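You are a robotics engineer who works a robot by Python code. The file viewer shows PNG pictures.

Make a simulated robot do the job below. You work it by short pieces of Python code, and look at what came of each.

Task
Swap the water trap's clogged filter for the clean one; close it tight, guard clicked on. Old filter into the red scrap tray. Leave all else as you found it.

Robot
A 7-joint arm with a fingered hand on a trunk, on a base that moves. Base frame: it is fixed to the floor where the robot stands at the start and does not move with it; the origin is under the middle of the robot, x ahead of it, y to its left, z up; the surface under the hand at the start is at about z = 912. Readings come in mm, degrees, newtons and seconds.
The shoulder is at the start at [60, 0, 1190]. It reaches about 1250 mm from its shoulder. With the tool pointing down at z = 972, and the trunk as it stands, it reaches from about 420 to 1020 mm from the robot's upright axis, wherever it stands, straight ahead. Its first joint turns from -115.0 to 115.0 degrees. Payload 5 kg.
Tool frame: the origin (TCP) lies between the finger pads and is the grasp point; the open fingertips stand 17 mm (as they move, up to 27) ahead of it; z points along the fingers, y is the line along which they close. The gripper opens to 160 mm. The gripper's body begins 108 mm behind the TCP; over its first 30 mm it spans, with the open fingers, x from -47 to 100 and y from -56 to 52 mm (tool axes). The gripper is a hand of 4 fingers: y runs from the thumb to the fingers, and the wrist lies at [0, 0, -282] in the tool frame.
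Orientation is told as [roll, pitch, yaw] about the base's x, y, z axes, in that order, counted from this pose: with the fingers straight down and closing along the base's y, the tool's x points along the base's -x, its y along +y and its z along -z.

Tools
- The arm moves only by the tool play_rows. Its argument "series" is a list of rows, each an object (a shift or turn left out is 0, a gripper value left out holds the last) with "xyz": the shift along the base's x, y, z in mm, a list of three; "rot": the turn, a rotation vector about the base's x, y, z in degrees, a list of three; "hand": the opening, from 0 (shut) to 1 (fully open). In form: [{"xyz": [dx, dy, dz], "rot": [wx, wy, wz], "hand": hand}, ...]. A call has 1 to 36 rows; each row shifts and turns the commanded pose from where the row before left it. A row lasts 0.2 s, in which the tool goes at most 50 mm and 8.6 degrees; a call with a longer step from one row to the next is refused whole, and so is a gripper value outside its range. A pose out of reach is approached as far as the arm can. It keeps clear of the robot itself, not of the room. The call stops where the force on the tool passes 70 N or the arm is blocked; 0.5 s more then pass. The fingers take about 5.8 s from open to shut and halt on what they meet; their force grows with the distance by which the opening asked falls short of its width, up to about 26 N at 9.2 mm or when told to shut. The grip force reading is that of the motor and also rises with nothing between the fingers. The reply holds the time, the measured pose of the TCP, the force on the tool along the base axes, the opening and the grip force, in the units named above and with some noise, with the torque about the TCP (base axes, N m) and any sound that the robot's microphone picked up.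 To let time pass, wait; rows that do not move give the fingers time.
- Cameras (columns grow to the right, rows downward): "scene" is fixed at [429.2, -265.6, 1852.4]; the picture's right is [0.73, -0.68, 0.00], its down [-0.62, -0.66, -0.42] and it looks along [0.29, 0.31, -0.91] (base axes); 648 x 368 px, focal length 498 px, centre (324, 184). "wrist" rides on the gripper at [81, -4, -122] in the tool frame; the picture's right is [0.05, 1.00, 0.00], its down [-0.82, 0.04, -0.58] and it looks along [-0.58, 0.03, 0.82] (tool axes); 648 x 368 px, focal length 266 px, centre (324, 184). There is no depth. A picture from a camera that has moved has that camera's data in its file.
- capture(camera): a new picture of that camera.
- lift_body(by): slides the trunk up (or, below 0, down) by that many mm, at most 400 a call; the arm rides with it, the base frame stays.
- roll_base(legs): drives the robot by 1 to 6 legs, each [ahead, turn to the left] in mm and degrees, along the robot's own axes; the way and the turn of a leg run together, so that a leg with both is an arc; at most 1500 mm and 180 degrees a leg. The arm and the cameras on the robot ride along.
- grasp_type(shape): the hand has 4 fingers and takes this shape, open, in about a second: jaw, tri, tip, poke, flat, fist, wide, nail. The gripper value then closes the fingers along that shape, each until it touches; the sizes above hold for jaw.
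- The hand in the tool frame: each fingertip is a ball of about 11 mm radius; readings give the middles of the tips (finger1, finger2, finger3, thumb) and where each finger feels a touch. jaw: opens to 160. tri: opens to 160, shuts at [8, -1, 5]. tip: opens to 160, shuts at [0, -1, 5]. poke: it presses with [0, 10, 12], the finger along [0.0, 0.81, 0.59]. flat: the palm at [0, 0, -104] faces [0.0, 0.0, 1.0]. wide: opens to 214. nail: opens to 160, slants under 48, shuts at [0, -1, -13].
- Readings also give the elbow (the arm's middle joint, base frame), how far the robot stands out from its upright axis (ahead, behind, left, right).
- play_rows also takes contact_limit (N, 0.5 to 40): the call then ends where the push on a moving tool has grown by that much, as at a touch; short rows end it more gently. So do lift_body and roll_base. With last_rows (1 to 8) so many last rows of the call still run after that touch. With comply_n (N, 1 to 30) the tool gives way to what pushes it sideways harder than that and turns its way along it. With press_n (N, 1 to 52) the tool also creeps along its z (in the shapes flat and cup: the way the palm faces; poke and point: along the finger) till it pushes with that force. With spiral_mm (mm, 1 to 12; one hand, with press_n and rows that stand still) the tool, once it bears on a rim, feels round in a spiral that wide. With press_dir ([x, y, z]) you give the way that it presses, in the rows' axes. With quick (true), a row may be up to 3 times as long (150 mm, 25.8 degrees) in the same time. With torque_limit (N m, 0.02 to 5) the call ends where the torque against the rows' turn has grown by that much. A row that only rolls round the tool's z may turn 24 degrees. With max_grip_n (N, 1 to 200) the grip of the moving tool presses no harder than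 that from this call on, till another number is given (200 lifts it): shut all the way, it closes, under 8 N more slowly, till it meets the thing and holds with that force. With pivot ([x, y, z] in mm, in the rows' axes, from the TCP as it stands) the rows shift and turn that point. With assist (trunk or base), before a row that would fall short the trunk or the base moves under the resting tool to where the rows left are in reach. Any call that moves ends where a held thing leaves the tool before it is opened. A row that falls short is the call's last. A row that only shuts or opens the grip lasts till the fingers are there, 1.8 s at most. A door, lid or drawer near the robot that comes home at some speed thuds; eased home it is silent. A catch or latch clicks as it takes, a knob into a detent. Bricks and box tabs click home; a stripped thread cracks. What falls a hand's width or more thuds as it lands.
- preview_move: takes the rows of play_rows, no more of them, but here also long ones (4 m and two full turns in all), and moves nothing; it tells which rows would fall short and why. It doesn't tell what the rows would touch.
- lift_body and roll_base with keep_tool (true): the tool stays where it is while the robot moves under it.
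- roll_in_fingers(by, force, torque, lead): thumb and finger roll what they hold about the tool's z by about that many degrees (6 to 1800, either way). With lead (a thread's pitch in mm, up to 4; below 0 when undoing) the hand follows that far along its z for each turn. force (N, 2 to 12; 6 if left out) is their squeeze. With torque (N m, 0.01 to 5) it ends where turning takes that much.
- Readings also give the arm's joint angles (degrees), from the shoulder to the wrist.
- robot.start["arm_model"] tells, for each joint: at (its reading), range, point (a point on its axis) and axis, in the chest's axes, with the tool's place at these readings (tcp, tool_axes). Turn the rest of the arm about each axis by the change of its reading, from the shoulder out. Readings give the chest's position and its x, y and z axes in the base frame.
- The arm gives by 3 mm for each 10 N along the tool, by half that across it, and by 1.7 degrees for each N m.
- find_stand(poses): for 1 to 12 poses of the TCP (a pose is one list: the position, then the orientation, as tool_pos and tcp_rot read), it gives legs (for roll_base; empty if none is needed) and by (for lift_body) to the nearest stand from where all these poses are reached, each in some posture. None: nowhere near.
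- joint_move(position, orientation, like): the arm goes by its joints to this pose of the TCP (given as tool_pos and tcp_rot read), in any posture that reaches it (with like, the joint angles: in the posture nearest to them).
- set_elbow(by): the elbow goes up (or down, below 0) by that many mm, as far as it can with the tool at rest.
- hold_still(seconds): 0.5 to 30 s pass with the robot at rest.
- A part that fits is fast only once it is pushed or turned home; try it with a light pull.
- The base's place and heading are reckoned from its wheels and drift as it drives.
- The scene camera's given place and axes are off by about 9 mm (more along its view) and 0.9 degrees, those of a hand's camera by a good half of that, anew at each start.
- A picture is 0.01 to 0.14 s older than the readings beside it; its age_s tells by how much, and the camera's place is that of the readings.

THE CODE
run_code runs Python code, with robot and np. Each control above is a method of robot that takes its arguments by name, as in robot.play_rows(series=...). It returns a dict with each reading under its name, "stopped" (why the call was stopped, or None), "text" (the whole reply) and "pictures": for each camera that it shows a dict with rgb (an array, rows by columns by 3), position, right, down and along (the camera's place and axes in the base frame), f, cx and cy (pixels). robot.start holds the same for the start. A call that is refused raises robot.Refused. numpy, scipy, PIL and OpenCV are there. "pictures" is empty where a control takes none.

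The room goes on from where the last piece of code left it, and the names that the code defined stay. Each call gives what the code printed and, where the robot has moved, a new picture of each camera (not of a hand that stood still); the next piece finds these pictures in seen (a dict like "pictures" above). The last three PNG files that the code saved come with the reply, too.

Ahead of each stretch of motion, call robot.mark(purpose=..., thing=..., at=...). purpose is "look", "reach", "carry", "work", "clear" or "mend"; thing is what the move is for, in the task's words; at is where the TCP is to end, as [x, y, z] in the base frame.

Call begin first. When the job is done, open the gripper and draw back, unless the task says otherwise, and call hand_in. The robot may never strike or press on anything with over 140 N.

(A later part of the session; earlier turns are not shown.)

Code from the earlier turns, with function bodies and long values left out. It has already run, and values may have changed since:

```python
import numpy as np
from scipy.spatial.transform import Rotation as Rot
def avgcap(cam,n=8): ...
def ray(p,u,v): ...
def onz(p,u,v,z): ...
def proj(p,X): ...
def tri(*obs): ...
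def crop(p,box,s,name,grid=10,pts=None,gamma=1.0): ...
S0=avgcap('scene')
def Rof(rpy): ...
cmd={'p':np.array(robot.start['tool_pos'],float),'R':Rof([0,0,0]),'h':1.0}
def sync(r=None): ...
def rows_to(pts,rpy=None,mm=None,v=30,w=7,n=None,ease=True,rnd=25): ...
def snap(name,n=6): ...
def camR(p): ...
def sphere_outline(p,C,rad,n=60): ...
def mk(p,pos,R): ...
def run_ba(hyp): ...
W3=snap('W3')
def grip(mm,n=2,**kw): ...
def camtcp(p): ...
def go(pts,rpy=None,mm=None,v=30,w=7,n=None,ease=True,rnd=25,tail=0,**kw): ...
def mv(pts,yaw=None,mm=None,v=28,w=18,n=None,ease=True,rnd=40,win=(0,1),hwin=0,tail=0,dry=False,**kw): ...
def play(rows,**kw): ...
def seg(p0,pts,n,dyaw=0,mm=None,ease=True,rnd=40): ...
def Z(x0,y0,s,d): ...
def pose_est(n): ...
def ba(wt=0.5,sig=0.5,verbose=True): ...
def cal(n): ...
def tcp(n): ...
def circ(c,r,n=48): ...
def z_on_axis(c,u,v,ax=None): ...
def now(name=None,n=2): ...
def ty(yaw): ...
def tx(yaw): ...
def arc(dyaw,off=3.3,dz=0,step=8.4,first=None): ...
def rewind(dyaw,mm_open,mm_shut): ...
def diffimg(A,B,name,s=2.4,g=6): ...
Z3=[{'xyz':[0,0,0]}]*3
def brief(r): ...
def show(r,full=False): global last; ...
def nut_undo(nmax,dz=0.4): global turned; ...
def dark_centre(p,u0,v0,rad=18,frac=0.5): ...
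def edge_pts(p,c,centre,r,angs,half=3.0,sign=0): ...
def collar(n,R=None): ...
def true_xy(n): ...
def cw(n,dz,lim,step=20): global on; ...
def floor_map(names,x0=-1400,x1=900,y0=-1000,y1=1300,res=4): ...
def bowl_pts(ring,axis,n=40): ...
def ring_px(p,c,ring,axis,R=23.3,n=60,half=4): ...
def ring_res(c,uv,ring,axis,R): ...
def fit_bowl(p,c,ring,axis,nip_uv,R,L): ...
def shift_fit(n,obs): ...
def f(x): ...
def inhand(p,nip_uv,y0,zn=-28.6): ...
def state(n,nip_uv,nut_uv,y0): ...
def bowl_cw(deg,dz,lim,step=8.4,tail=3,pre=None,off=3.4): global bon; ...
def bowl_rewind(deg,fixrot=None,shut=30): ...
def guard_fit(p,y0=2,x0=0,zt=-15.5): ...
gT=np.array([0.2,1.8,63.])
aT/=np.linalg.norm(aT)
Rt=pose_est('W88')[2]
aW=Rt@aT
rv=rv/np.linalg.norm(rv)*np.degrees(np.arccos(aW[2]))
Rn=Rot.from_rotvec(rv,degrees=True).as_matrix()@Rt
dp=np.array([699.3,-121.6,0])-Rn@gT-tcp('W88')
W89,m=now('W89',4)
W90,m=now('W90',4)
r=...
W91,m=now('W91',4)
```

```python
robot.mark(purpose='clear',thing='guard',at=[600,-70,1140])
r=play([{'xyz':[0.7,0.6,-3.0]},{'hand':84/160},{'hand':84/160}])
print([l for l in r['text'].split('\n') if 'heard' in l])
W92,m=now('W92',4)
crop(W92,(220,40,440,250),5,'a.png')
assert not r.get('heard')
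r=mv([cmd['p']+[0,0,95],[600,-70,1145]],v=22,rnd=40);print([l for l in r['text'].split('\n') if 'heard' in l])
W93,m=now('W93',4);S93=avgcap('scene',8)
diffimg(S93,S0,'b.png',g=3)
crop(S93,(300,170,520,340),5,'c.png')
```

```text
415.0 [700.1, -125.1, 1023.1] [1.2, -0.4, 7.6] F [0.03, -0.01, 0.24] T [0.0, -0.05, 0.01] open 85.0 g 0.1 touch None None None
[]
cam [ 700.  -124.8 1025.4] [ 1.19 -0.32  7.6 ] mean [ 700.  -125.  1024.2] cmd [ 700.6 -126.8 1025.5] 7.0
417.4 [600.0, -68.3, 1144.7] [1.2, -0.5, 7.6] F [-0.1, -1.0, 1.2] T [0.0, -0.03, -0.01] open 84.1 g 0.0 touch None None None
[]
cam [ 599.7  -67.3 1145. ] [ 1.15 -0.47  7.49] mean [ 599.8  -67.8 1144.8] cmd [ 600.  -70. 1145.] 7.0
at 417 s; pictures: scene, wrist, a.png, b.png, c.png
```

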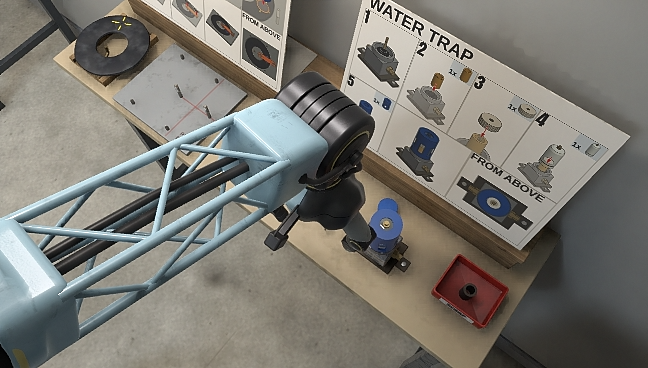

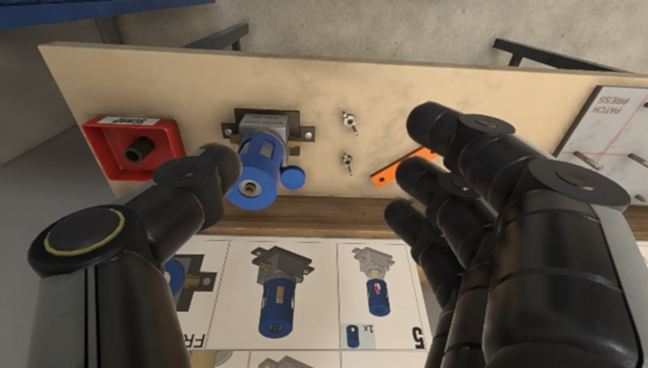

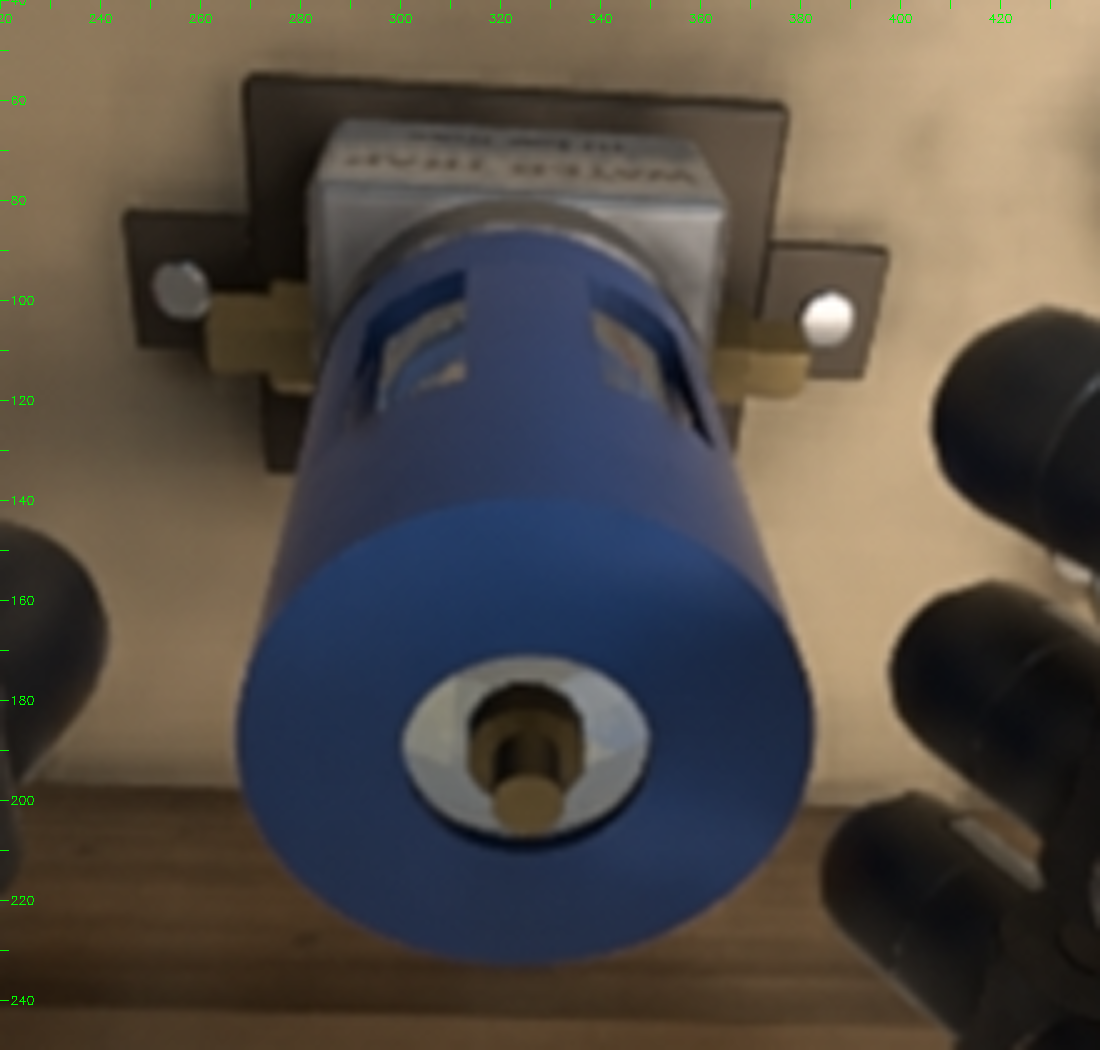

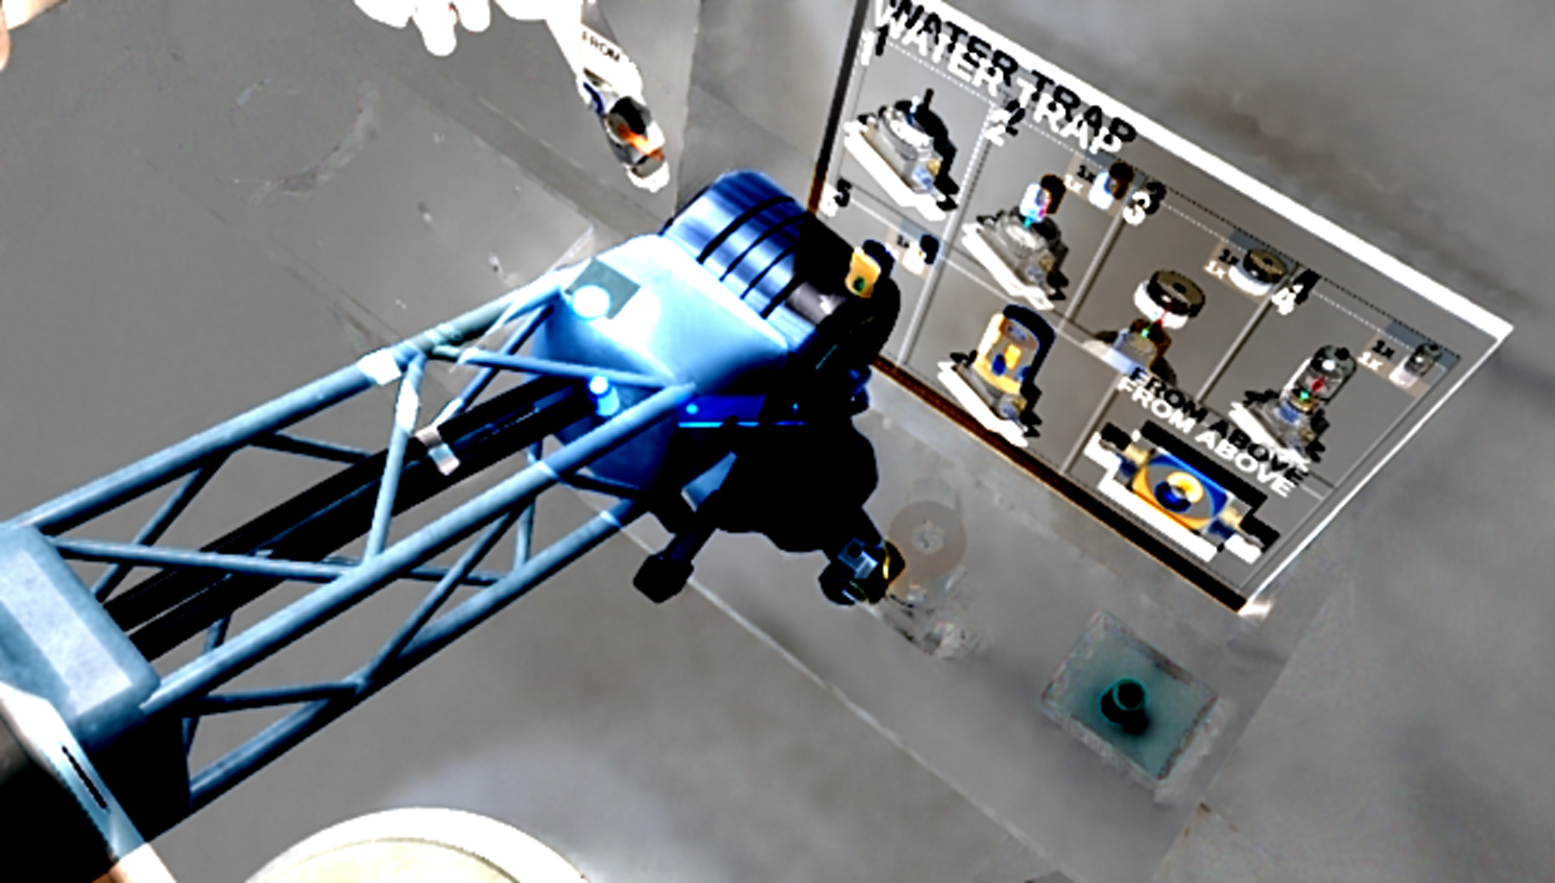

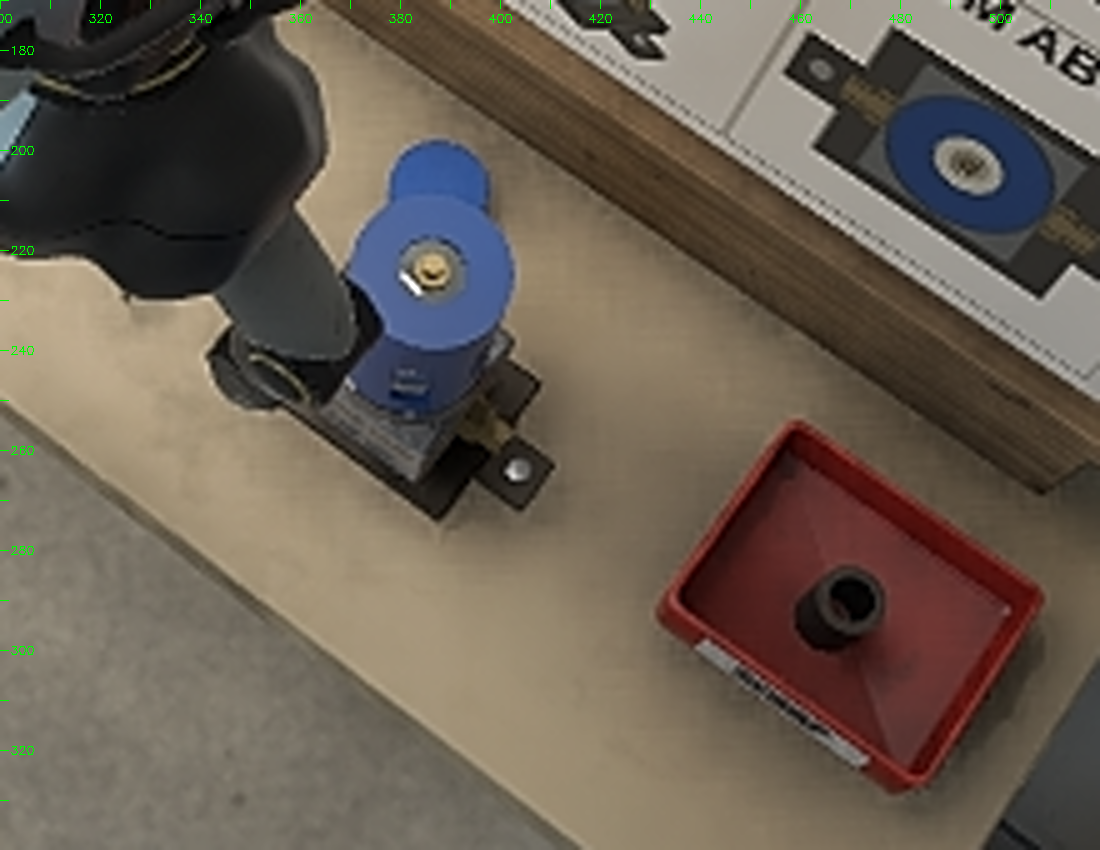

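Request:
hand_in()

```text
Handed in.
```

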